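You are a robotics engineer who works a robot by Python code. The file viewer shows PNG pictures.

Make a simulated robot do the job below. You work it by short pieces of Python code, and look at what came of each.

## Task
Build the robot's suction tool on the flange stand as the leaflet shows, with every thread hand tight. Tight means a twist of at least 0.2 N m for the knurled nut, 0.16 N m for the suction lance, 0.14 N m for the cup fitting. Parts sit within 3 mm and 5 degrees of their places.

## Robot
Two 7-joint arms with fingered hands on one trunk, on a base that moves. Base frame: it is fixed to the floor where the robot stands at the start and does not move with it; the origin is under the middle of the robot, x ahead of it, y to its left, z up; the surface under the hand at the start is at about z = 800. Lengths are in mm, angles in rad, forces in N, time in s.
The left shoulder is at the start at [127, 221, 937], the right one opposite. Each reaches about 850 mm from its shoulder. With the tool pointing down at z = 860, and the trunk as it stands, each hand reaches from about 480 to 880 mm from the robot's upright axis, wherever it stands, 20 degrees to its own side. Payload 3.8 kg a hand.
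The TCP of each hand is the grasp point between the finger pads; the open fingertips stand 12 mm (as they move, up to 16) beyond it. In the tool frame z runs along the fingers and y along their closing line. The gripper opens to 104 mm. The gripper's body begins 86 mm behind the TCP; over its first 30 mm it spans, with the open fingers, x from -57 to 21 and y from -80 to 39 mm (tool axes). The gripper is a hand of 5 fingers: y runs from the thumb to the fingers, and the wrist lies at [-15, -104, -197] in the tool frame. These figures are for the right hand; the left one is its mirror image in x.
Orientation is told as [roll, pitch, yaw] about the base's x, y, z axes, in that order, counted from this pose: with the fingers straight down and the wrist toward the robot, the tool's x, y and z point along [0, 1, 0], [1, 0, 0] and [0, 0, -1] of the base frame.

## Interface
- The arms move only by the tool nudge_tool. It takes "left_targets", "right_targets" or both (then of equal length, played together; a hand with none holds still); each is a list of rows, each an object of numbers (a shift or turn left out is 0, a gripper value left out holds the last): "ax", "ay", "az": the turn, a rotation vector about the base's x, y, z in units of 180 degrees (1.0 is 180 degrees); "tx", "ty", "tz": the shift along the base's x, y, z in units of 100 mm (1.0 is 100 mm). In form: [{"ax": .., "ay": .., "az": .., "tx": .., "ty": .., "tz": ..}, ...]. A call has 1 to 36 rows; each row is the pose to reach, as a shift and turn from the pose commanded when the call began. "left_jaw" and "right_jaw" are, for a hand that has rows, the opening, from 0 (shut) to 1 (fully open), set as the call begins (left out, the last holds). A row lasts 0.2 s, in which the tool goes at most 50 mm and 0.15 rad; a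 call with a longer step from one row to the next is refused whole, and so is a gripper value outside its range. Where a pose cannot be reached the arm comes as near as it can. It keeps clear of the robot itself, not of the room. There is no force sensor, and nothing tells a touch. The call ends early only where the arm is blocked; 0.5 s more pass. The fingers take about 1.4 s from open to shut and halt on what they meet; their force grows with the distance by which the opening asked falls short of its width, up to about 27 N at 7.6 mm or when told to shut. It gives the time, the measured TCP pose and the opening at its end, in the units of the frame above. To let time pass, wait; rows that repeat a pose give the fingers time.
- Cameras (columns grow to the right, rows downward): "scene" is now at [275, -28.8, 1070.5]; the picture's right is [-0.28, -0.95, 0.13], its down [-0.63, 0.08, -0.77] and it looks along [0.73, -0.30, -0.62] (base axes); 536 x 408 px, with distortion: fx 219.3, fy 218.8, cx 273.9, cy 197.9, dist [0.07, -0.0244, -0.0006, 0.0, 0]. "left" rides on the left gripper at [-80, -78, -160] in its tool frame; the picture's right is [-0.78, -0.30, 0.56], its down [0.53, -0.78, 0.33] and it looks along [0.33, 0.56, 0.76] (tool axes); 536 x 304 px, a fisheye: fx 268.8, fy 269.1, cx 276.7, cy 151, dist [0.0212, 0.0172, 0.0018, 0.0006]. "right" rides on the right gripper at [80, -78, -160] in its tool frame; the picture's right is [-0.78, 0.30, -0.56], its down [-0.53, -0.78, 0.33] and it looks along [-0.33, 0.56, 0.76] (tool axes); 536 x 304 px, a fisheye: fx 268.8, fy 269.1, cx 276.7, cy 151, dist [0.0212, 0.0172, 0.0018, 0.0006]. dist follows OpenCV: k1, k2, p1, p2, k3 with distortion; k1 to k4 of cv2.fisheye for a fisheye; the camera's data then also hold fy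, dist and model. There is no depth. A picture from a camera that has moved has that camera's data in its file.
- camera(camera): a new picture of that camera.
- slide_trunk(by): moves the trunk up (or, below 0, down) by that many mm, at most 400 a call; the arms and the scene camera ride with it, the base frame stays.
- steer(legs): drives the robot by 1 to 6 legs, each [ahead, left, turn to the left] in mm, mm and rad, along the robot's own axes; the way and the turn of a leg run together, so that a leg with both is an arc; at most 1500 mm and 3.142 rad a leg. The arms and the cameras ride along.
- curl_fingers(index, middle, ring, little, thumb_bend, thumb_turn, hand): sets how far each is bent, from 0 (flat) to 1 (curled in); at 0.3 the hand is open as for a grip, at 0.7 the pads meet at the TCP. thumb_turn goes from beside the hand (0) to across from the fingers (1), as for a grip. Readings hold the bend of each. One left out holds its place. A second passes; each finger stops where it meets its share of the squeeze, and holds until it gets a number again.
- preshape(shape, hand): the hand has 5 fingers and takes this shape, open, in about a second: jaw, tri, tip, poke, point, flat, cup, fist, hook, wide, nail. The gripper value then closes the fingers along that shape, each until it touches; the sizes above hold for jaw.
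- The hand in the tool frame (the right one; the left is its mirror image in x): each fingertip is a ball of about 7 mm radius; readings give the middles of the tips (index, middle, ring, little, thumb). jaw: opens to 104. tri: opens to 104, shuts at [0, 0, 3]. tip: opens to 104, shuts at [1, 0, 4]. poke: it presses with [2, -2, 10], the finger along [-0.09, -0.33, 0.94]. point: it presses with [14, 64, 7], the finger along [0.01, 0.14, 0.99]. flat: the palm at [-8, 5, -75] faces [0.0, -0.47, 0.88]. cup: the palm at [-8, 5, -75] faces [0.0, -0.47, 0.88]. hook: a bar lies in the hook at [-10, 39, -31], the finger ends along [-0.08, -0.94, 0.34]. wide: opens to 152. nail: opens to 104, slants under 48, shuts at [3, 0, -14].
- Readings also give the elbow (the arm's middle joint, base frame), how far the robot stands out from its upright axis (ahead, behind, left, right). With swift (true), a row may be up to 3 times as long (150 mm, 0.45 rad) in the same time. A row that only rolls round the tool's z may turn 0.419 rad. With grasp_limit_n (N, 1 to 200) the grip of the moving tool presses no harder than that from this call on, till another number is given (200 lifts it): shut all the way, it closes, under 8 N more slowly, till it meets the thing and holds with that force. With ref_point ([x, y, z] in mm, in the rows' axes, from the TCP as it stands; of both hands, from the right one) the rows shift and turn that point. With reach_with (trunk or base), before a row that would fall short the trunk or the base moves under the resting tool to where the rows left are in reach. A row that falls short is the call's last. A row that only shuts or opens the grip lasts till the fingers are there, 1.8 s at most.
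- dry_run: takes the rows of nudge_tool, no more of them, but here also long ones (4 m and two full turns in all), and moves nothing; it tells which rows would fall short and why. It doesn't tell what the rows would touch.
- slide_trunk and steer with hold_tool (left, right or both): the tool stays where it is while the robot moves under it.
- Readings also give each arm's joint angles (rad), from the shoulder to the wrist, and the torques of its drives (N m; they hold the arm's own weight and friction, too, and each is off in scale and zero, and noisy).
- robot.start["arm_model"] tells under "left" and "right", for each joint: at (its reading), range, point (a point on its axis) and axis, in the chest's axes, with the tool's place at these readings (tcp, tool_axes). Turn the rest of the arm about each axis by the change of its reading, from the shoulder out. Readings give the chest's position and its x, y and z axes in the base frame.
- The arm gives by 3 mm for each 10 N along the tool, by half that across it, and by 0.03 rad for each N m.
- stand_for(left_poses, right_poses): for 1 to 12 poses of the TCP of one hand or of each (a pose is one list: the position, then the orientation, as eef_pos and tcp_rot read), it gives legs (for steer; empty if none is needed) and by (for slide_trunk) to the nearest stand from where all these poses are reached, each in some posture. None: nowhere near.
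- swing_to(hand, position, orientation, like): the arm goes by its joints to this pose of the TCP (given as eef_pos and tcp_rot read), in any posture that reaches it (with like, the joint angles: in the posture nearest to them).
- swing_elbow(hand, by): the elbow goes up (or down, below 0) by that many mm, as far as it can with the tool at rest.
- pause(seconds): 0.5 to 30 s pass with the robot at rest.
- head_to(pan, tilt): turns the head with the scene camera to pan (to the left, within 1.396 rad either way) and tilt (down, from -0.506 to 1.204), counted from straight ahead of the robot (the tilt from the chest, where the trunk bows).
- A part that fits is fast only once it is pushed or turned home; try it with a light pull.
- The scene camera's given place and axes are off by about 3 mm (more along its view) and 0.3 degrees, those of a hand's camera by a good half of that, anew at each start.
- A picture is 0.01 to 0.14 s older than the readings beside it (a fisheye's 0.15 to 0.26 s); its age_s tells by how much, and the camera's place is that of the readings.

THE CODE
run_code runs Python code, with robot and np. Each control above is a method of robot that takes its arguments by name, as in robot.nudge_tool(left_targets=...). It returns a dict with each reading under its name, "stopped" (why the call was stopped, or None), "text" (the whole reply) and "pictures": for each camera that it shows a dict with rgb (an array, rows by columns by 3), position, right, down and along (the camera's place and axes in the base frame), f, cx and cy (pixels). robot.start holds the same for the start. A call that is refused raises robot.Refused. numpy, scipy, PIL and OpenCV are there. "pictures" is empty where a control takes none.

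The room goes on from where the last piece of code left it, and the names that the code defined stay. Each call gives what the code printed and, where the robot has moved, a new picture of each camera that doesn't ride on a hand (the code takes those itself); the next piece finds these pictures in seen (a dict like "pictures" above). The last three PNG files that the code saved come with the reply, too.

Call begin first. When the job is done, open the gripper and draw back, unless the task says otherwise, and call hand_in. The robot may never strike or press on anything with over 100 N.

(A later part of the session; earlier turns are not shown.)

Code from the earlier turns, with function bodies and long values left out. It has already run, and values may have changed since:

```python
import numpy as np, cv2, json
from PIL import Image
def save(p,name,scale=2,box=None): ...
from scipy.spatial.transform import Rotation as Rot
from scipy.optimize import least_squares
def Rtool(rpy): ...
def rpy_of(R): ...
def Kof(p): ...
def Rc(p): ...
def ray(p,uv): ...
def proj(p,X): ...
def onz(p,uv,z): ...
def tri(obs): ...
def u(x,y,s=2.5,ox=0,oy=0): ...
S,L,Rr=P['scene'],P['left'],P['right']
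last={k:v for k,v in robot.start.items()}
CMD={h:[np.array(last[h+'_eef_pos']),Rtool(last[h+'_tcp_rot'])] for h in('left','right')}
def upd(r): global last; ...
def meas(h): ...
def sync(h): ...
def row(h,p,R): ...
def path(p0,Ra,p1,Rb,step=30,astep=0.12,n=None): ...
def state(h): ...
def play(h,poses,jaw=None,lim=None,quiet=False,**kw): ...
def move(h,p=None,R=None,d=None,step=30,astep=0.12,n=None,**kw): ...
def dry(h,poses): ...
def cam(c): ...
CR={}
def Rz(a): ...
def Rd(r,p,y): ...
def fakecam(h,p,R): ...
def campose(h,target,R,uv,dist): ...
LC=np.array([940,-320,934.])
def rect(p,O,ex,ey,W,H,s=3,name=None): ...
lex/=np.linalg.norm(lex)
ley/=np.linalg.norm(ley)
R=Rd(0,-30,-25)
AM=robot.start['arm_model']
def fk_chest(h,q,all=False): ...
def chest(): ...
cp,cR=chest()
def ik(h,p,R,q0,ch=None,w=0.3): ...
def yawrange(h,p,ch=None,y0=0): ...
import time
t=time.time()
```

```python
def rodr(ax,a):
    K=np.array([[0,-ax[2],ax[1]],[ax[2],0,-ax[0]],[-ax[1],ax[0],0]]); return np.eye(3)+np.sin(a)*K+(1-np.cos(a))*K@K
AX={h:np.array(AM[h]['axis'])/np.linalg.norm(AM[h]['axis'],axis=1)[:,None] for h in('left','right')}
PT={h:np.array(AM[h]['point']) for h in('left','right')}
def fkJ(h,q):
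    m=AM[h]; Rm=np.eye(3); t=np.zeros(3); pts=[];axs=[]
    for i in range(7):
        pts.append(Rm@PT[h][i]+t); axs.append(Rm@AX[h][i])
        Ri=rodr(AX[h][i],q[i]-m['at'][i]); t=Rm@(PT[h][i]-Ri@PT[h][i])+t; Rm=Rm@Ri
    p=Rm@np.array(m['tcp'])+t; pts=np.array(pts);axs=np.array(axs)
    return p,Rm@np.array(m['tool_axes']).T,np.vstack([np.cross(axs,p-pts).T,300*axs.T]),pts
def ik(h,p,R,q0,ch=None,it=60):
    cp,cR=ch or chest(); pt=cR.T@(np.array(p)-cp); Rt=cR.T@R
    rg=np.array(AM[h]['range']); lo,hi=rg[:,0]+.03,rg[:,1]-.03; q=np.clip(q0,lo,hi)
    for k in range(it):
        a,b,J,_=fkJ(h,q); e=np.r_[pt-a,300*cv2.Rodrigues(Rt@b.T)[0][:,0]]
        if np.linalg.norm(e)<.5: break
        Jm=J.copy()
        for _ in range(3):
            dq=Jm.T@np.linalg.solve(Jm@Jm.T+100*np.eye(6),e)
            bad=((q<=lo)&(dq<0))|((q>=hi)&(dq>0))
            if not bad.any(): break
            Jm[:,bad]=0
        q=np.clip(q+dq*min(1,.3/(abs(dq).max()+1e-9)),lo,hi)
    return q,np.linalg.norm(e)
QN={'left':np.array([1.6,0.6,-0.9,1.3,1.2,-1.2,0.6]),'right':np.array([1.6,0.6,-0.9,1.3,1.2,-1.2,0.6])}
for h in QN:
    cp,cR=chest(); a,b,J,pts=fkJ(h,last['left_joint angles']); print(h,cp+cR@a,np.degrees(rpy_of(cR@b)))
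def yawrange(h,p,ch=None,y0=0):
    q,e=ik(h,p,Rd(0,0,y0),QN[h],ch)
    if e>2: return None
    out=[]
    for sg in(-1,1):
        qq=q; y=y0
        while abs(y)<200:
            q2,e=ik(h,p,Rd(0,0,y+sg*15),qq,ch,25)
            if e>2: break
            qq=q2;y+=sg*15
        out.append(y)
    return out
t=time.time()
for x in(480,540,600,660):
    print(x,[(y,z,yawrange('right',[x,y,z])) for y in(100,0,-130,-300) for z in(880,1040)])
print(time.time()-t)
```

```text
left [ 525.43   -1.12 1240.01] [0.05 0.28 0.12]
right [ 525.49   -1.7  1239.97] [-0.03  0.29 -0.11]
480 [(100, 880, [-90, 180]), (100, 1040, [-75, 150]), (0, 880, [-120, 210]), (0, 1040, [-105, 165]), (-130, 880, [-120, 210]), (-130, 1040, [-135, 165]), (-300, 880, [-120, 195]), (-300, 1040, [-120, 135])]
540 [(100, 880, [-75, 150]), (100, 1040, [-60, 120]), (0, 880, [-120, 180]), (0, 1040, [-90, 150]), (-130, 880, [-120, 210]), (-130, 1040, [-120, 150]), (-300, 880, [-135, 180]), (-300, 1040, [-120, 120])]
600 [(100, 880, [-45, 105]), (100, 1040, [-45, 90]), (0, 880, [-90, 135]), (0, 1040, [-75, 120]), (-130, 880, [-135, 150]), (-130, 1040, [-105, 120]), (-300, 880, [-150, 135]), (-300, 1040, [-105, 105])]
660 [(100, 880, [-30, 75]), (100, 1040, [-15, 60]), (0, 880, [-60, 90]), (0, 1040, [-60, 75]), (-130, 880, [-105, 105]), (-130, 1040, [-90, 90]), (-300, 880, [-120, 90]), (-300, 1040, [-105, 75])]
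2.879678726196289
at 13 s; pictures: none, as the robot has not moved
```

```python
def swing(h,p,R,like=None):
    a=dict(hand=h,position=[float(x) for x in p],orientation=[float(x) for x in rpy_of(R)])
    if like is not None: a['like']=[float(x) for x in like]
    r=upd(robot.swing_to(**a)); CMD[h]=[np.array(p,float),R]
    print(r['stopped'],state(h),last[h+'_joint angles'],last[h+'_elbow']); return r
move('left',[480,230,1150],Rd(0,0,0))
q,e=ik('right',[480,-280,1150],Rd(0,0,0),QN['right']); print(q,e,last['left_joint angles'])
swing('right',[480,-280,1150],Rd(0,0,0),q)
```

```text
left pos [ 477.   229.1 1151.4] rpy [-0.1 -0.2 -0.1] err [-3.  -0.9  1.4] rot [-0.06 -0.17 -0.06] w 103.6 t 15.2
[ 1.92  1.05 -0.76  1.87  1.4  -1.95  0.68] 0.3835330030132811 [2.328, 1.054, -1.253, 1.895, 1.567, -1.777, 0.831]
Traceback (most recent call last):
  File "code10", line 9, in <module>
    swing('right',[480,-280,1150],Rd(0,0,0),q)
    ~~~~~^^^^^^^^^^^^^^^^^^^^^^^^^^^^^^^^^^^^^
  File "code10", line 5, in swing
    r=upd(robot.swing_to(**a)); CMD[h]=[np.array(p,float),R]
          ~~~~~~~~~~~~~~^^^^^
Refused: it found no way there; nothing moved
at 15 s; pictures: scene
```

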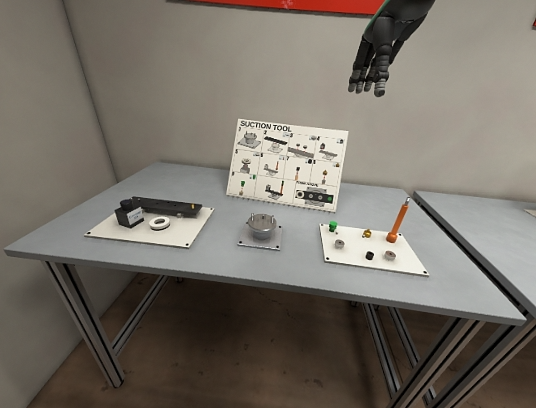

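```python
move('right',[400,-450,1120],Rd(0,0,0)); print(last['right_joint angles'],last['right_elbow'])
q,e=ik('right',[420,-400,1120],Rd(0,0,0),np.array([1.9,1.2,-1.0,1.9,1.5,-1.7,0.7])); print(q,e)
try: swing('right',[420,-400,1120],Rd(0,0,0),q)
except robot.Refused as ex: print(ex)
```

```text
right pos [ 396.8 -451.3 1120.3] rpy [-0.1 -0.4  0. ] err [-3.2 -1.3  0.3] rot [-0.11 -0.4  -0.  ] w 103.7 t 17.5
[0.36, 1.464, 0.82, 1.881, 1.569, -1.862, 0.241] [102.6, -514.6, 1053.3]
[ 1.96  1.55 -0.88  1.95  1.63 -1.75  0.4 ] 0.02576350491976735
None right pos [ 420.6 -399.2 1120.3] rpy [-0.3 -0.1 -0.2] err [0.6 0.8 0.3] rot [-0.34 -0.11 -0.23] w 103.7 t 20.8 [1.18, 1.529, -0.108, 1.962, 1.599, -1.761, 0.4] [106.2, -511.3, 1084.8]
at 21 s; pictures: scene
```

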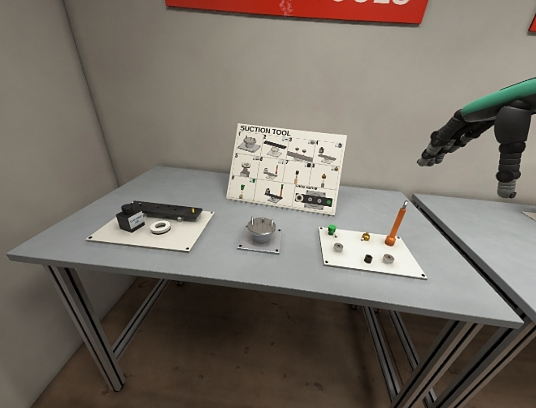

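```python
r=upd(robot.swing_elbow(hand='right',by=-60)); print(last['right_joint angles'],last['right_elbow'],r['stopped']); print(state('right'))
move('right',[480,-260,1080],Rd(0,0,0)); print(last['right_joint angles'],last['right_elbow'])
for k in ['chest position','chest axes','trunk travel left (down, up)','left_eef_pos','right_eef_pos','stands out']: print(k,last[k])
```

```text
[1.154, 1.26, 0.072, 1.962, 1.403, -2.004, 0.384] [165.4, -499.6, 1036.6] None
right pos [ 421.3 -399.3 1120.2] rpy [-0.2 -0.1 -0.2] err [1.3 0.7 0.2] rot [-0.23 -0.11 -0.23] w 103.7 t 21.9
right pos [ 483.2 -260.5 1080.5] rpy [-0.1 -0.1 -0.3] err [ 3.2 -0.5  0.5] rot [-0.11 -0.06 -0.29] w 103.7 t 23.6
[1.597, 1.094, -0.642, 2.063, 1.309, -1.848, 0.759] [229.4, -470.6, 1060.9]
chest position [38.8, 0.4, 1078.5]
chest axes [[0.9725, -0.0001, -0.2327], [0.0, 1.0, -0.0001], [0.2327, 0.0001, 0.9725]]
trunk travel left (down, up) [-155.0, 301.0]
left_eef_pos [476.1, 228.8, 1150.8]
right_eef_pos [483.2, -260.5, 1080.5]
stands out [559.0, 316.0, 536.0, 551.0]
at 24 s; pictures: scene
```

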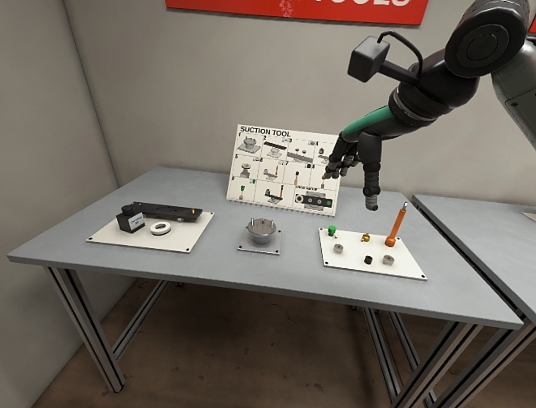

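```python
C0=np.array([704,-176.]); f0=np.array([0.923,-0.384]); l0=np.array([0.384,0.923])
def tf(X): return np.array([(X[:2]-C0)@f0,(X[:2]-C0)@l0,X[2]])
for uv in [u(0,890),u(330,535)]: print('wall',tf(onz(S,uv,0)))
s2=seen['scene']
for uv in [(7,253),(523,322),(160,165),(405,193)]: print('table',tf(onz(s2,uv,802)))
```

```text
wall [-261.61  847.36    0.  ]
wall [501.71 846.64   0.  ]
table [-151.6  598.   802. ]
table [-165.87 -594.51  802.  ]
table [506.29 589.14 802.  ]
table [ 466.52 -618.91  802.  ]
at 24 s; pictures: none, as the robot has not moved
```

```python
r=upd(robot.steer(legs=[[0,0,-0.394],[150,155,0]])); print(r['stopped']); sync('left'); sync('right')
print(r['text'])
r=upd(robot.head_to(pan=-0.05,tilt=0.62))
```

```text
None
clock: 27.1
left_eef_pos: [729.9, 113.0, 1151.4]
left_tcp_rot: [0.0, -0.002, -0.398]
left_grip_width: 103.6
left_shape: jaw
left_bend: [0.3, 0.3, 0.3, 0.3, 0.3, 0.97]
left_fingertips: [[-5.6, 58.1, 2.6], [10.8, 58.4, 3.8], [28.0, 60.4, -0.2], [43.9, 56.9, -18.8], [0.0, -59.3, 2.3]]
left_joint angles: [2.297, 1.065, -1.26, 1.911, 1.555, -1.759, 0.834]
left_joint torques: [8.5, -3.19, 6.13, -2.06, -0.52, 0.47, -0.16]
left_elbow: [581.6, 428.2, 1158.3]
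right_eef_pos: [544.6, -339.3, 1081.3]
right_tcp_rot: [-0.001, -0.001, -0.402]
right_grip_width: 103.7
right_shape: jaw
right_bend: [0.3, 0.3, 0.3, 0.3, 0.3, 0.97]
right_fingertips: [[6.5, 58.2, 2.3], [-11.3, 59.7, 4.0], [-28.5, 59.3, -0.3], [-42.9, 56.8, -18.7], [0.2, -59.6, 2.3]]
right_joint angles: [1.595, 1.098, -0.639, 2.065, 1.311, -1.848, 0.759]
right_joint torques: [7.45, 1.06, 6.81, -1.11, -0.39, 0.3, 0.02]
right_elbow: [226.0, -434.6, 1063.6]
trunk travel left (down, up): [-157.0, 300.0]
robot x, y, heading: [200.4, 86.2, -0.403]
stands out: [559.0, 336.0, 536.0, 551.0]
chest position: [237.0, 73.2, 1079.9]
chest axes: [[0.896, -0.3778, -0.2333], [0.3884, 0.9215, -0.0006], [0.2152, -0.0901, 0.9724]]
head pan, tilt: [-0.312, 0.265]
at 28 s; pictures: scene
```

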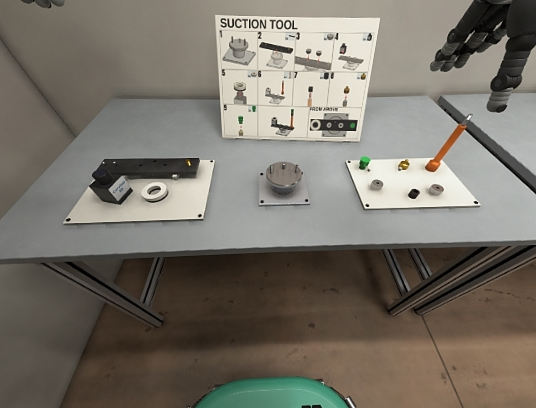

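```python
TH=-22.6
RT=Rz(TH); C3=np.array([704,-176,0.])
def W(f,l,z): return C3+RT@np.array([f,l,z],float)
def Tt(X): return RT.T@(np.array(X)-C3)
def RW(yaw=0,pitch=0,roll=0): return RT@Rd(roll,pitch,yaw)
def state(h):
    p,R=meas(h); pc,Rcm=CMD[h]
    return f"{h} T{Tt(p)} rpy {np.round(np.degrees(rpy_of(RT.T@R)),1)} err {RT.T@(p-pc)} rot {RT.T@np.degrees(Rot.from_matrix(R@Rcm.T).as_rotvec())} w {last[h+'_grip_width']} t {last['clock']}"
IM=[]
def shot(c,wait=0.5):
    if wait: upd(robot.pause(seconds=wait))
    q=cam(c); q['cam']=c; q['id']=len(IM); q['rd']={k:v for k,v in last.items() if k not in('text','arm_model')}
    if c!='scene': q['tp'],q['tR']=meas(c)
    IM.append(q); return q
move('left',W(-10,380,960),RW(0)); q=shot('left'); save(q,'a.png'); print(state('left'))
move('right',W(-20,-100,930),RW(0)); q=shot('right'); save(q,'b.png'); print(state('right'))
```

```text
left T[-10.91 380.1  960.1 ] rpy [ 0.  -0.2 -0.2] err [-0.91  0.1   0.1 ] rot [-0.   -0.17 -0.2 ] w 103.6 t 30.5
left T[-11.   380.06 959.9 ] rpy [ 0.  -0.2 -0.2] err [-1.    0.06 -0.1 ] rot [-0.   -0.17 -0.2 ] w 103.6 t 31.0
right T[ -20.54 -101.05  930.2 ] rpy [-0.2  0.2  0.1] err [-0.54 -1.05  0.2 ] rot [-0.23  0.23  0.08] w 103.7 t 32.8
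right T[ -19.71 -102.01  931.3 ] rpy [-0.1  0.1  0. ] err [ 0.29 -2.01  1.3 ] rot [-0.11  0.06  0.03] w 103.7 t 33.3
at 33 s; pictures: scene, a.png, b.png
```

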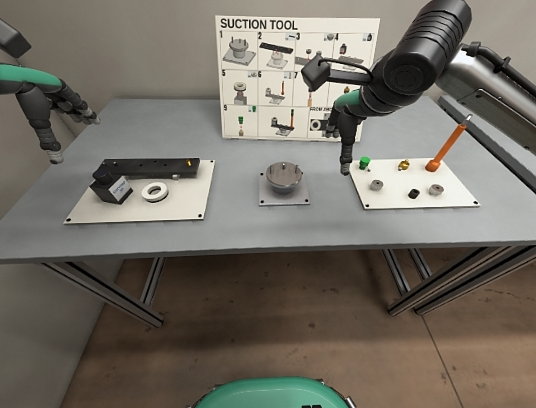

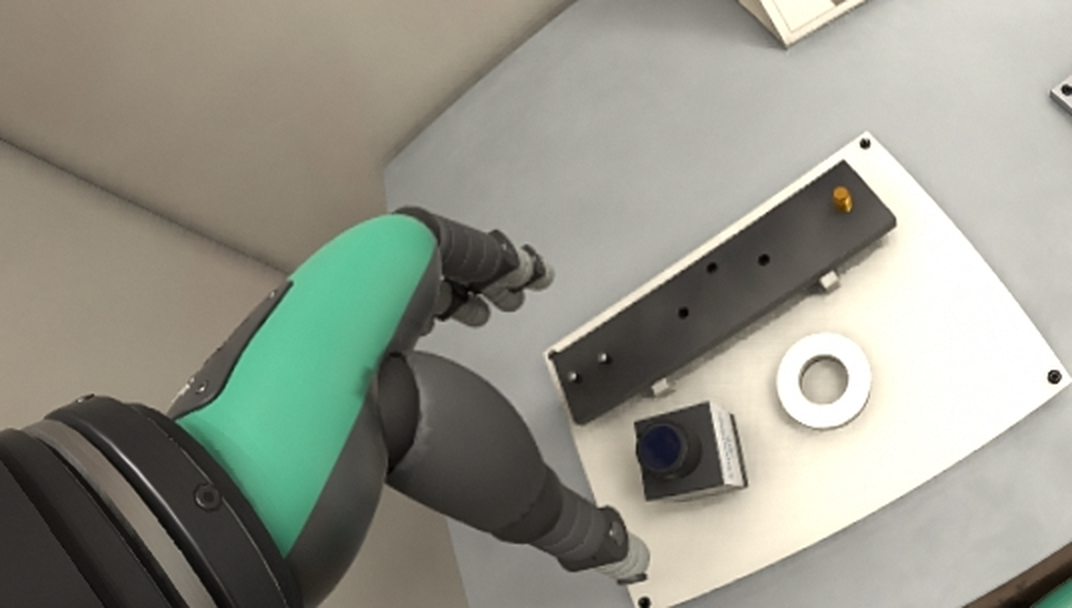

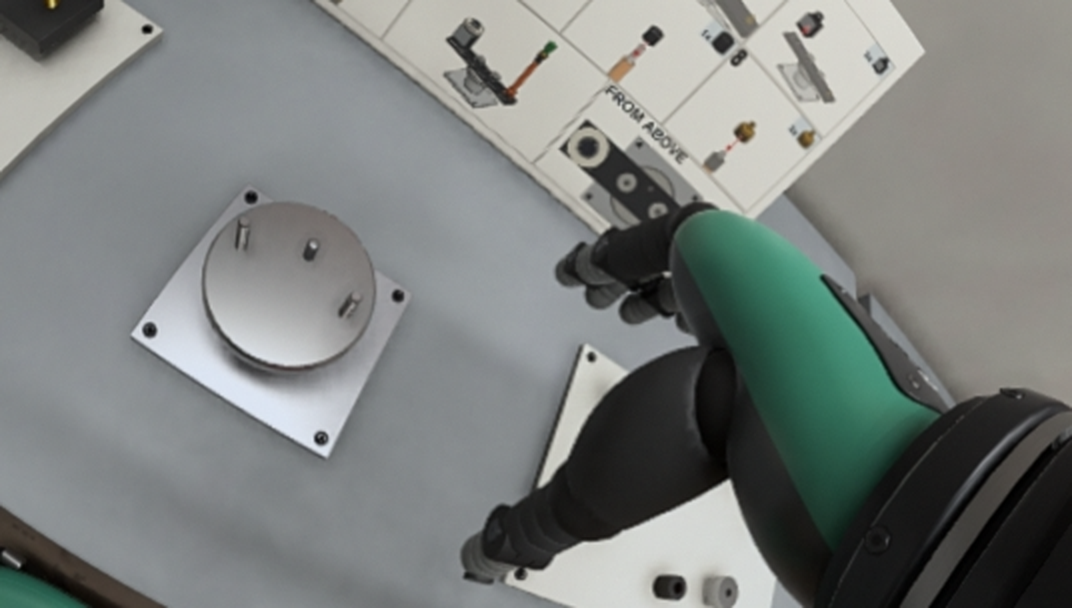

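```python
for (f,l,z,y) in [(10,300,940,0),(40,330,940,-45),(0,290,940,45),(20,200,940,0)]:
    move('left',W(f,l,z),RW(y),quiet=True); q=shot('left'); print(q['id'],state('left'))
move('right',W(-30,-200,1000),RW(0),quiet=True); q=shot('right'); print(q['id'],state('right'))
for (f,l,z,y) in [(-10,100,930,0),(50,60,930,-45),(-30,70,930,40)]:
    move('left',W(f,l,z),RW(y),quiet=True); q=shot('left'); print(q['id'],state('left'))
move('left',W(-40,280,1000),RW(0),quiet=True)
for (f,l,z,y) in [(50,-60,930,45),(-40,-60,930,-40),(0,-40,940,0),(-10,-250,930,0)]:
    move('right',W(f,l,z),RW(y),quiet=True); q=shot('right'); print(q['id'],state('right'))
def sheet(ids,name,cols=2,s=1.3):
    ims=[cv2.resize(IM[i]['rgb'],None,fx=s,fy=s,interpolation=cv2.INTER_CUBIC) for i in ids]
    for im,i in zip(ims,ids): cv2.putText(im,str(i),(5,25),0,0.9,(255,0,0),2)
    while len(ims)%cols: ims.append(ims[0]*0)
    Image.fromarray(np.vstack([np.hstack(ims[k:k+cols]) for k in range(0,len(ims),cols)])).save(name)
sheet([2,3,4,5],'a.png'); sheet([7,8,9,6],'b.png'); sheet([10,11,12,13],'c.png')
```

```text
2 left T[  9.25 300.97 941.8 ] rpy [ 0.  -0.2 -0.2] err [-0.75  0.97  1.8 ] rot [-0.   -0.17 -0.2 ] w 103.6 t 35.6
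3 left T[ 38.73 331.11 940.7 ] rpy [  0.1  -0.2 -45.1] err [-1.27  1.11  0.7 ] rot [-0.08 -0.16 -0.12] w 103.6 t 38.4
4 left T[ -1.04 290.29 941.7 ] rpy [-0.2  0.  44.7] err [-1.04  0.29  1.7 ] rot [-0.12 -0.12 -0.28] w 103.6 t 42.2
5 left T[ 18.89 200.78 939.6 ] rpy [-0.2 -0.3 -0. ] err [-1.11  0.78 -0.4 ] rot [-0.17 -0.29 -0.03] w 103.6 t 44.6
6 right T[ -31.86 -200.33  999.1 ] rpy [-0.1  0.1  0. ] err [-1.86 -0.33 -0.9 ] rot [-0.11  0.06  0.03] w 103.7 t 46.5
7 left T[-10.07  99.9  930.4 ] rpy [ 0.1 -0.1  0. ] err [-0.07 -0.1   0.4 ] rot [ 0.06 -0.11  0.03] w 103.6 t 48.2
8 left T[ 48.44  60.57 929.9 ] rpy [  0.2  -0.1 -44.6] err [-1.56  0.57 -0.1 ] rot [ 0.08 -0.16  0.39] w 103.6 t 50.6
9 left T[-32.16  70.23 929.8 ] rpy [-0.1 -0.1 39.7] err [-2.16  0.23 -0.2 ] rot [-0.05 -0.12 -0.33] w 103.6 t 54.2
10 right T[ 49.79 -61.59 929.3 ] rpy [-0.2  0.  44.7] err [-0.21 -1.59 -0.7 ] rot [-0.16 -0.16 -0.28] w 103.7 t 58.7
11 right T[-41.08 -61.62 930.  ] rpy [  0.3   0.1 -40. ] err [-1.08 -1.62  0.  ] rot [ 0.29 -0.1  -0.02] w 103.7 t 62.4
12 right T[  0.45 -40.11 940.3 ] rpy [-0.2  0.1 -0.1] err [ 0.45 -0.11  0.3 ] rot [-0.17  0.06 -0.09] w 103.7 t 65.3
13 right T[  -9.38 -249.14  928.  ] rpy [-0.2  0.1 -0.1] err [ 0.62  0.86 -2.  ] rot [-0.17  0.06 -0.09] w 103.7 t 68.0
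at 68 s; pictures: scene, a.png, b.png, c.png
```

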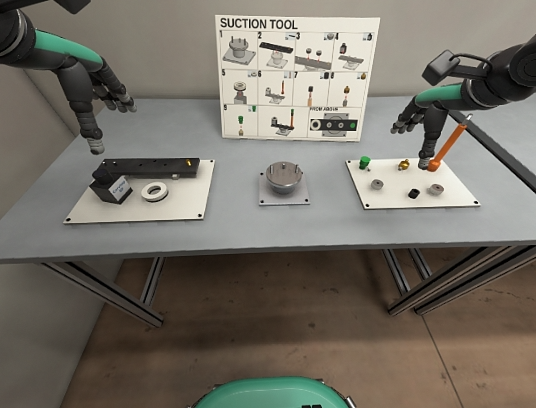

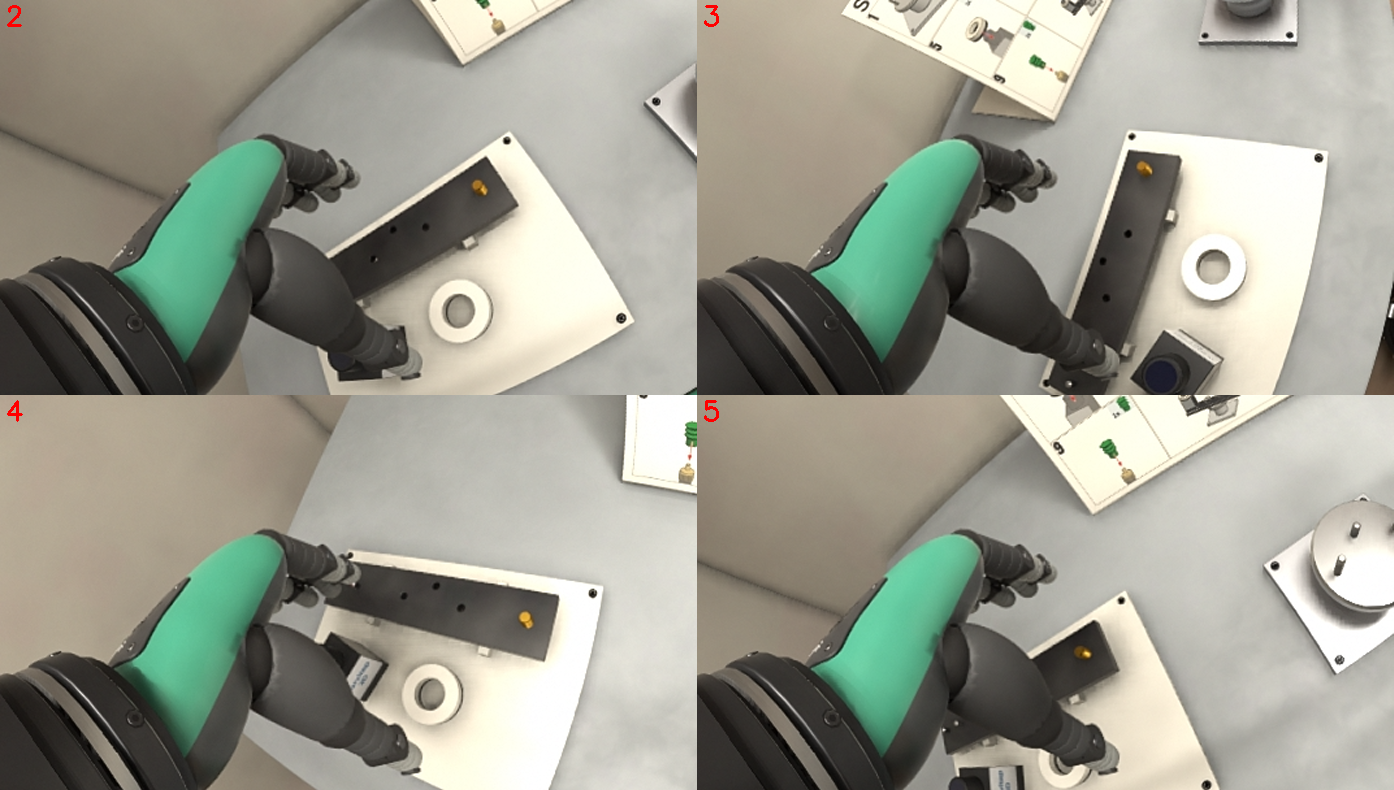

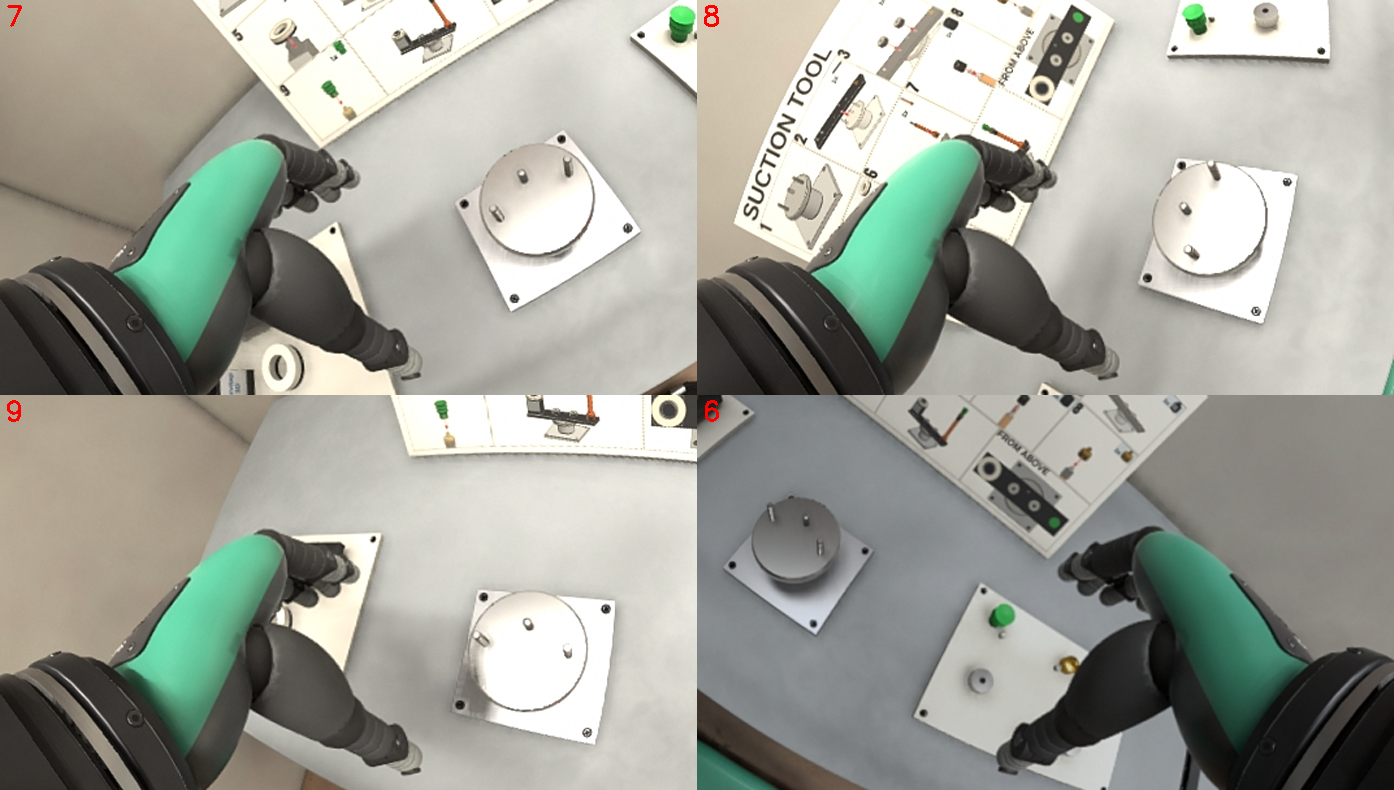

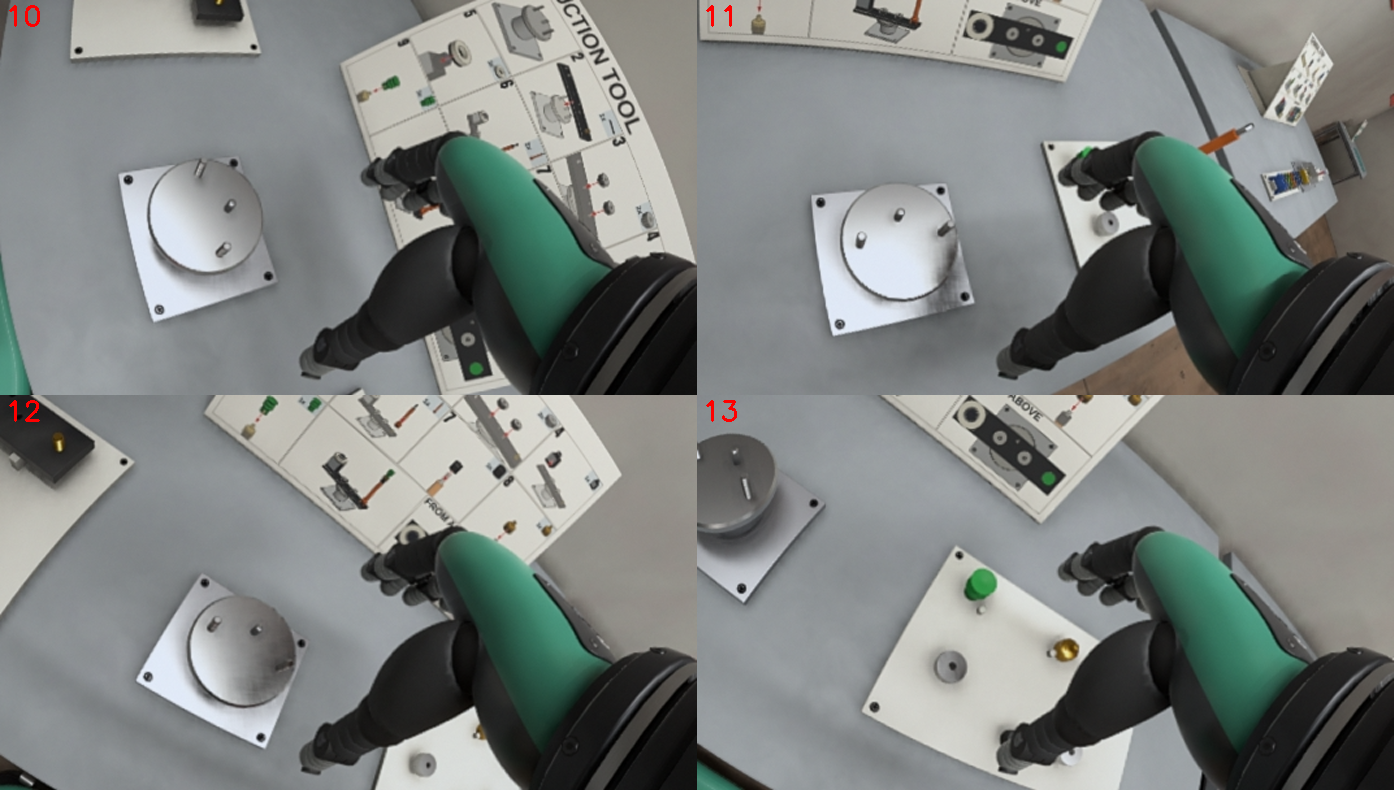

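```python
for q in IM[:4]+IM[10:12]: print(q['cam'],q['tR'].T@(q['position']-q['tp']), np.degrees(Rot.from_matrix((q['tR'].T@Rc(q))@CR[q['cam']].T).as_rotvec()))
LM={'sFL':W(-47,52,809),'sFR':W(-47,-52,809),'sBR':W(47,-52,809),'sBL':W(47,52,809),
 'rFL':np.array([570.1,-324,808.5]),'rBL':np.array([712.2,-383.2,808.5]),'lFR':np.array([700.4,28.4,809]),'lFL':np.array([802.2,271.2,809]),'lBR':np.array([873,-42.4,809])}
LM['lBL']=LM['lFL']+LM['lBR']-LM['lFR']
LM['rFR']=onz(S,u(1191,542),808.5); LM['rBR']=LM['rFR']+LM['rBL']-LM['rFL']
ex_=RT@np.array([0,-1,0.]); ey_=RT@np.array([-1,0,0.])
def patch(q,X,h=12,s=6): return rect(q,np.array(X)-ex_*h-ey_*h,ex_,ey_,2*h,2*h,s)
def inimg(q,X,m=6):
    uv=proj(q,X); return (np.array(X)-q['position'])@q['along']>0 and m<uv[0]<q['rgb'].shape[1]-m and m<uv[1]<q['rgb'].shape[0]-m
def blob(q,X,h=12,s=6,dmin=5,dmax=11,maxoff=7):
    if not inimg(q,X): return None
    g=patch(q,X,h,s).astype(np.float32).mean(2)
    yy,xx=np.mgrid[:g.shape[0],:g.shape[1]]; c=h*s-.5; rr=np.hypot(xx-c,yy-c)/s
    lo=np.percentile(g[rr<maxoff+2],4); hi=np.percentile(g,65)
    if hi-lo<35: return None
    m=(g<(lo+hi)/2).astype(np.uint8); m=cv2.morphologyEx(m,cv2.MORPH_OPEN,np.ones((7,7),np.uint8))|0
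    cs,_=cv2.findContours(m,cv2.RETR_EXTERNAL,cv2.CHAIN_APPROX_NONE); best=None
    for k in cs:
        k=cv2.convexHull(k); A=cv2.contourArea(k); d=2*np.sqrt(A/np.pi)/s
        if not dmin<d<dmax: continue
        M=cv2.moments(k); x,y=M['m10']/M['m00'],M['m01']/M['m00']; off=np.hypot(x-c,y-c)/s
        _,rad=cv2.minEnclosingCircle(k)
        if off<maxoff and rad/s<d/2*1.4 and (best is None or off<best[0]): best=(off,x,y,d)
    if best is None: return None
    return proj(q,np.array(X)+ex_*(best[1]-c)/s+ey_*(best[2]-c)/s),best[3]
OBS=[]
tiles=[]
for q in IM:
    rowt=[]
    for n,X in LM.items():
        b=blob(q,X)
        t=patch(q,X,12,4) if inimg(q,X) else np.zeros((96,96,3),np.uint8)
        if b:
            OBS.append((q['id'],n,b[0])); Y=onz(q,b[0],X[2])-X
            cv2.circle(t,(int(48+Y@ex_*4),int(48+Y@ey_*4)),2,(255,0,0),-1)
        rowt.append(t)
    tiles.append(np.hstack(rowt))
Image.fromarray(np.vstack(tiles)).save('a.png'); print(len(OBS),list(LM))
```

```text
left [ -80.31  -77.27 -160.63] [ 0.27 -0.09  0.02]
right [  78.84  -80.4  -160.48] [-0.06  0.09 -0.27]
left [ -80.71  -77.97 -160.13] [ 0.13 -0.02  0.13]
left [ -81.78  -76.75 -160.11] [ 0.19 -0.15  0.11]
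right [  79.78  -79.69 -159.42] [-0.09  0.17 -0.2 ]
right [  80.93  -77.42 -161.14] [ 0.04 -0.06 -0.11]
62 ['sFL', 'sFR', 'sBR', 'sBL', 'rFL', 'rBL', 'lFR', 'lFL', 'lBR', 'lBL', 'rFR', 'rBR']
at 68 s; pictures: a.png
```

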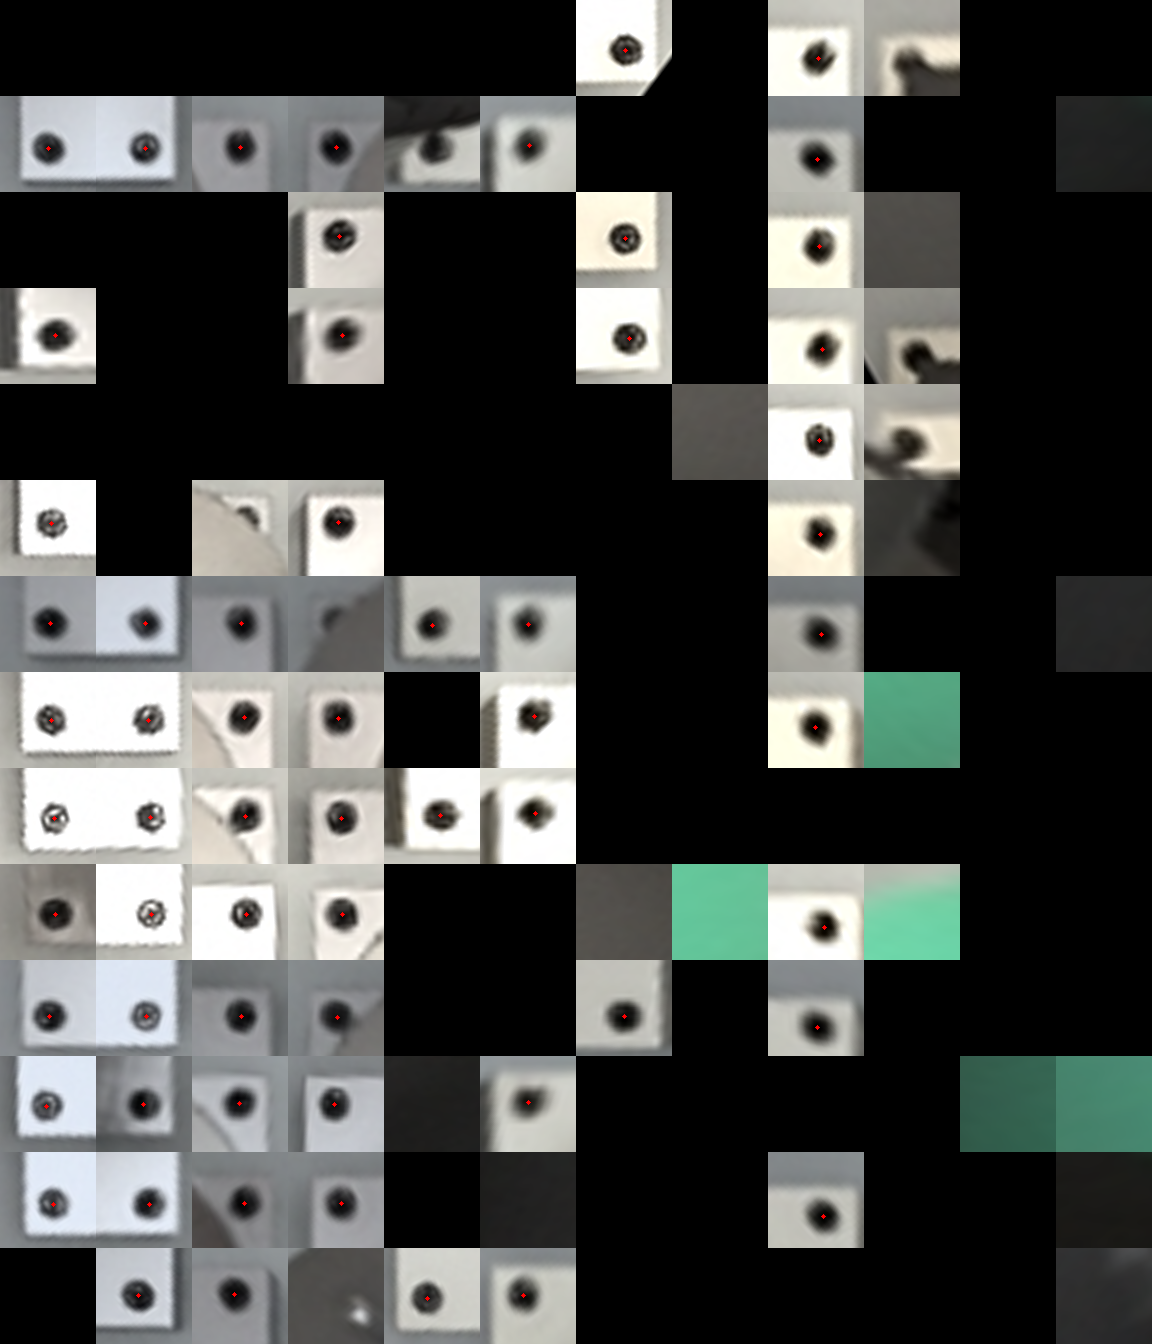

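```python
HE={'left':np.zeros(6),'right':np.zeros(6)}
def setpose(q,pos,M):
    o=dict(q); o.update(position=pos,right=M[:,0],down=M[:,1],along=M[:,2]); return o
def raw(q): return q.get('raw') or (q['position'],Rc(q))
def corr(q,he=None,d=None):
    pos,M=raw(q); he=HE[q['cam']] if he is None else he
    p2=pos+M@he[:3]; M2=M@cv2.Rodrigues(np.array(he[3:],float))[0]
    if d is not None: p2=p2+d[:3]; M2=cv2.Rodrigues(np.array(d[3:],float))[0]@M2
    o=setpose(q,p2,M2); o['raw']=(pos,M); return o
def BA(OBS,LM,sp=0.5,sr=0.001,spx=0.2):
    ids=sorted({o[0] for o in OBS}); names=[n for n in LM if sum(o[1]==n for o in OBS)>=2]
    ob=[o for o in OBS if o[1] in names]
    byid={i:[o for o in ob if o[0]==i] for i in ids}
    x0=np.r_[HE['left'],HE['right'],np.zeros(6*len(ids)),np.concatenate([LM[n] for n in names])]
    def un(x): return {'left':x[:6],'right':x[6:12]},x[12:12+6*len(ids)].reshape(-1,6),dict(zip(names,x[12+6*len(ids):].reshape(-1,3)))
    def f(x):
        he,D,X=un(x); r=[]
        for i,d in zip(ids,D):
            if not byid[i]: continue
            q=corr(IM[i],he[IM[i]['cam']],d)
            r.append((np.atleast_2d(proj(q,[X[o[1]] for o in byid[i]]))-np.array([o[2] for o in byid[i]])).ravel()/spx)
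        return np.r_[np.concatenate(r),(D/np.array([sp]*3+[sr]*3)).ravel(),(x[:12]/np.array(([2]*3+[.003]*3)*2))]
    sc=np.r_[np.tile([1,1,1,.003,.003,.003],2+len(ids)),np.ones(3*len(names))]
    s=least_squares(f,x0,x_scale=sc,loss='soft_l1',f_scale=2)
    he,D,X=un(s.x); print('rms px',np.sqrt(np.mean(s.fun[:2*len(ob)]**2))*spx,'max',abs(s.fun[:2*len(ob)]).max()*spx)
    cov=np.linalg.pinv(s.jac.T@s.jac); print('he sd',np.sqrt(np.diag(cov))[:12]*np.tile([1,1,1,57.3,57.3,57.3],2))
    return he,dict(zip(ids,D)),X
for sp,sr in[(0.05,0.0001),(0.6,0.0015)]:
    he,D,X=BA(OBS,LM,sp,sr)
    for h in he: print(h,he[h][:3],np.degrees(he[h][3:]))
    print('D',np.array([np.r_[d[:3],np.degrees(d[3:])] for d in D.values()]).std(0))
    print({n:Tt(x) for n,x in X.items()})
```

```text
rms px 0.3626998500968512 max 0.9335447138807353
he sd [0.95 0.71 1.19 0.09 0.09 0.06 0.92 0.67 1.18 0.08 0.08 0.05]
left [-0.44 -0.65 -0.28] [-0.09  0.08  0.11]
right [ 2.58 -0.05  1.3 ] [-0.01 -0.28 -0.03]
D [0.06 0.07 0.02 0.   0.   0.  ]
{'sFL': array([-47.51,  50.6 , 809.39]), 'sFR': array([-47.51, -53.23, 810.97]), 'sBR': array([ 46.28, -53.06, 810.6 ]), 'sBL': array([ 46.79,  50.79, 809.04]), 'rFL': array([ -66.89, -188.43,  810.72]), 'rBL': array([  86.47, -188.25,  810.33]), 'lFR': array([-82.72, 186.69, 809.61]), 'lBR': array([102.05, 187.08, 809.  ])}
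rms px 0.06887129089464479 max 0.20310296745404344
he sd [0.97 0.82 1.18 0.11 0.1  0.09 1.   0.86 1.19 0.11 0.1  0.09]
left [-0.16  0.21  0.12] [-0.02  0.08  0.07]
right [1.05 0.09 0.56] [ 0.   -0.03 -0.04]
D [0.38 0.31 0.32 0.04 0.04 0.04]
{'sFL': array([-47.49,  50.97, 809.08]), 'sFR': array([-47.45, -53.05, 809.33]), 'sBR': array([ 46.63, -52.89, 809.36]), 'sBL': array([ 46.6 ,  51.07, 809.05]), 'rFL': array([ -67.24, -188.86,  809.43]), 'rBL': array([  86.66, -188.57,  809.51]), 'lFR': array([-82.63, 186.72, 809.11]), 'lBR': array([101.43, 187.11, 809.11])}
at 68 s; pictures: none, as the robot has not moved
```

```python
HE=he; LM={n:X.get(n,LM[n]) for n in LM}; GOOD=list(X)
for i,d in D.items(): IM[i]=corr(IM[i],None,d)
def loc(q,sp=0.5,sr=0.001,extra=None,verbose=False):
    q0=corr(q); ob=[]
    for n in GOOD:
        b=blob(q0,LM[n],h=9,dmin=6.3,dmax=10,maxoff=2.5)
        if b: ob.append((LM[n],b[0],n))
    if extra: ob+=extra
    d=np.zeros(6)
    if ob:
        def f(d): return np.r_[(np.atleast_2d(proj(corr(q,None,d),[o[0] for o in ob]))-np.array([o[1] for o in ob])).ravel()/0.12,d[:3]/sp,d[3:]/sr]
        s=least_squares(f,d,x_scale=[1,1,1,.003,.003,.003],loss='soft_l1',f_scale=2); d=s.x
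        if verbose: print('loc',[o[2] for o in ob],d[:3],np.degrees(d[3:]),'res',np.round(abs(s.fun[:-6]).max()*.12,2))
    o=corr(q,None,d); o['nlm']=len(ob); return o
HE['scene']=np.zeros(6)
_shot=shot
def shot(c,wait=0.5,verbose=False):
    q=_shot(c,wait)
    if c!='scene': q=loc(q,verbose=verbose); IM[-1]=q
    return q
def zoom(q,X,h=25,s=8,marks=(),lines=(),gamma=1.0,up=True):
    # perspective-correct virtual camera looking at X, world-up is up; h in mm half-size
    X=np.array(X,float); a=X-q['position']; a/=np.linalg.norm(a)
    r=np.cross(a,[0,0,1.]); r/=np.linalg.norm(r); d=np.cross(a,r)
    hx,hy=(h,h) if np.isscalar(h) else h
    im=rect(q,X-r*hx-d*hy,r,d,2*hx,2*hy,s)
    if gamma!=1: im=(255*(im/255.)**gamma).astype(np.uint8)
    im=np.ascontiguousarray(im)
    def px(Y):
        Y=np.atleast_2d(Y)-q['position']; Y=Y*(((X-q['position'])@a)/(Y@a))[:,None]+q['position']-X
        return np.stack([(Y@r+hx)*s-.5,(Y@d+hy)*s-.5],1)
    for m in marks:
        c=px(m)[0]; cv2.circle(im,(int(c[0]*16),int(c[1]*16)),2*16,(255,0,0),-1,cv2.LINE_AA,4)
    for ln_ in lines:
        col=(255,0,0)
        if isinstance(ln_,tuple): ln_,col=ln_
        cv2.polylines(im,[(px(np.array(ln_))*16).astype(np.int32)],False,col,1,cv2.LINE_AA,4)
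    cv2.putText(im,str(q.get('id','')),(3,16),0,0.55,(255,255,0),1)
    return im
def circ(X,r,n=48,ax=None):
    t=np.linspace(0,2*np.pi,n+1); c=np.stack([np.cos(t),np.sin(t),0*t],1)*r
    if ax is not None: c=c@ax.T
    return np.array(X)+c
def grid(ims,name,cols=3):
    ims=list(ims)
    while len(ims)%cols: ims.append(ims[0]*0)
    Image.fromarray(np.vstack([np.hstack(ims[k:k+cols]) for k in range(0,len(ims),cols)])).save(name)
zf=856; 
ls=[circ(W(-.4,-1,zf),44)]+[circ(W(-.4,-1+y,z),3) for y in(-28.75,28.75) for z in(zf,879)]+[circ(W(15,-1,z),3) for z in (zf,867)]
grid([zoom(IM[i],W(0,0,860),(52,42),4.5,lines=ls) for i in(1,7,8,9,10,11,12,13,5)],'a.png')
```

```text
at 68 s; pictures: a.png
```

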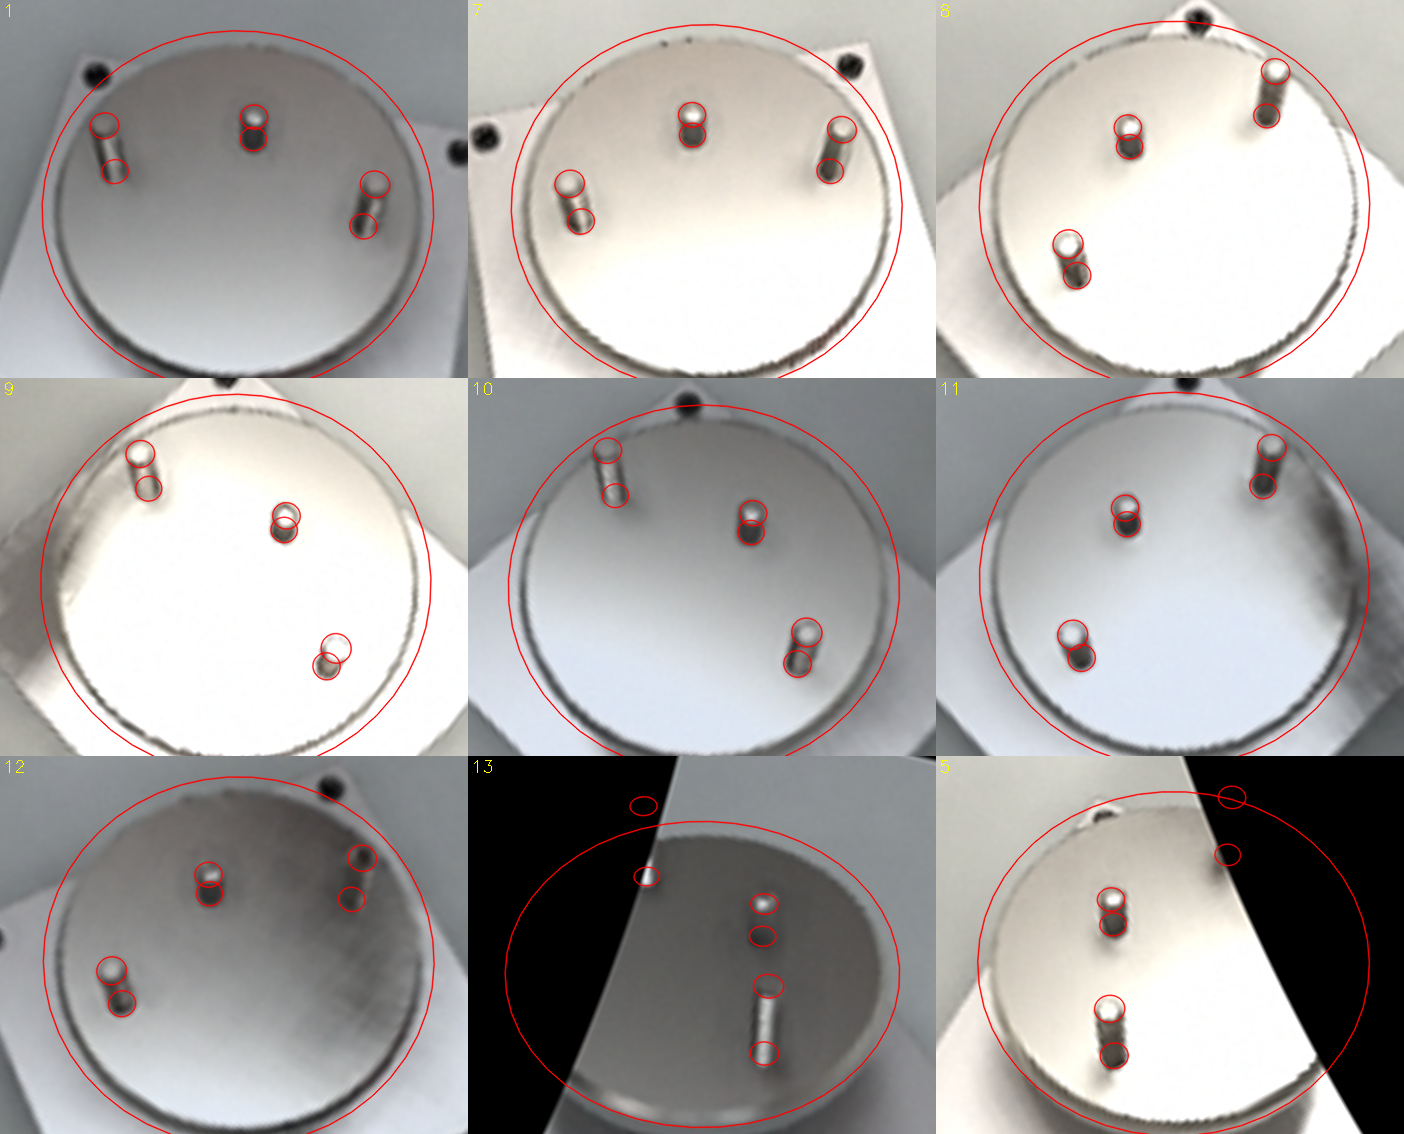

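```python
obs={'hL':[(0,u(683,313,2)),(2,u(374,259,1.3)),(3,u(1106-697,298,1.3)),(4,u(404,596-395,1.3))],
'hM':[(0,u(711,268,2)),(2,u(393,230,1.3)),(3,u(1102-697,261,1.3)),(4,u(436,586-395,1.3))],
'hR':[(0,u(763,260,2)),(2,u(426,227,1.3)),(3,u(1128-697,234,1.3)),(4,u(461,608-395,1.3))]}
def darkc(q,X,h=6,s=8):
    g=patch(q,X,h,s).astype(np.float32).mean(2); yy,xx=np.mgrid[:g.shape[0],:g.shape[1]]; c=h*s-.5
    rr=np.hypot(xx-c,yy-c)/s; bg=np.median(g[(rr>h*.75)&(rr<h)]); w=np.clip(bg-g-0.3*(bg-g[rr<h*.6].min()),0,None)*(rr<h*.85)
    return proj(q,X+ex_*((w*xx).sum()/w.sum()-c)/s+ey_*((w*yy).sum()/w.sum()-c)/s)
BH={}
for n,o in obs.items():
    X,e=tri([(IM[i],uv) for i,uv in o])
    for k in range(2): X,e=tri([(IM[i],darkc(IM[i],X)) for i,uv in o])
    BH[n]=X; print(n,Tt(X),e)
bc=(BH['hL']+BH['hR'])/2; print(Tt(bc),np.linalg.norm(BH['hL']-BH['hR']))
ims=[rect(IM[i],bc-ex_*135-ey_*40,ex_,ey_,270,80,5) for i in(0,3,4)]
grid([(255*(im/255.)**0.7).astype(np.uint8) for im in ims],'a.png',1)
```

```text
hL [ 60.9  347.67 832.81] [0.17, 0.38, 0.37, 0.08]
hM [ 76.   318.8  832.61] [0.27, 0.16, 0.37, 0.17]
hR [ 61.14 289.99 832.44] [0.1, 0.05, 0.46, 0.42]
[ 61.02 318.83 832.63] 57.6817699752612
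at 68 s; pictures: a.png
```

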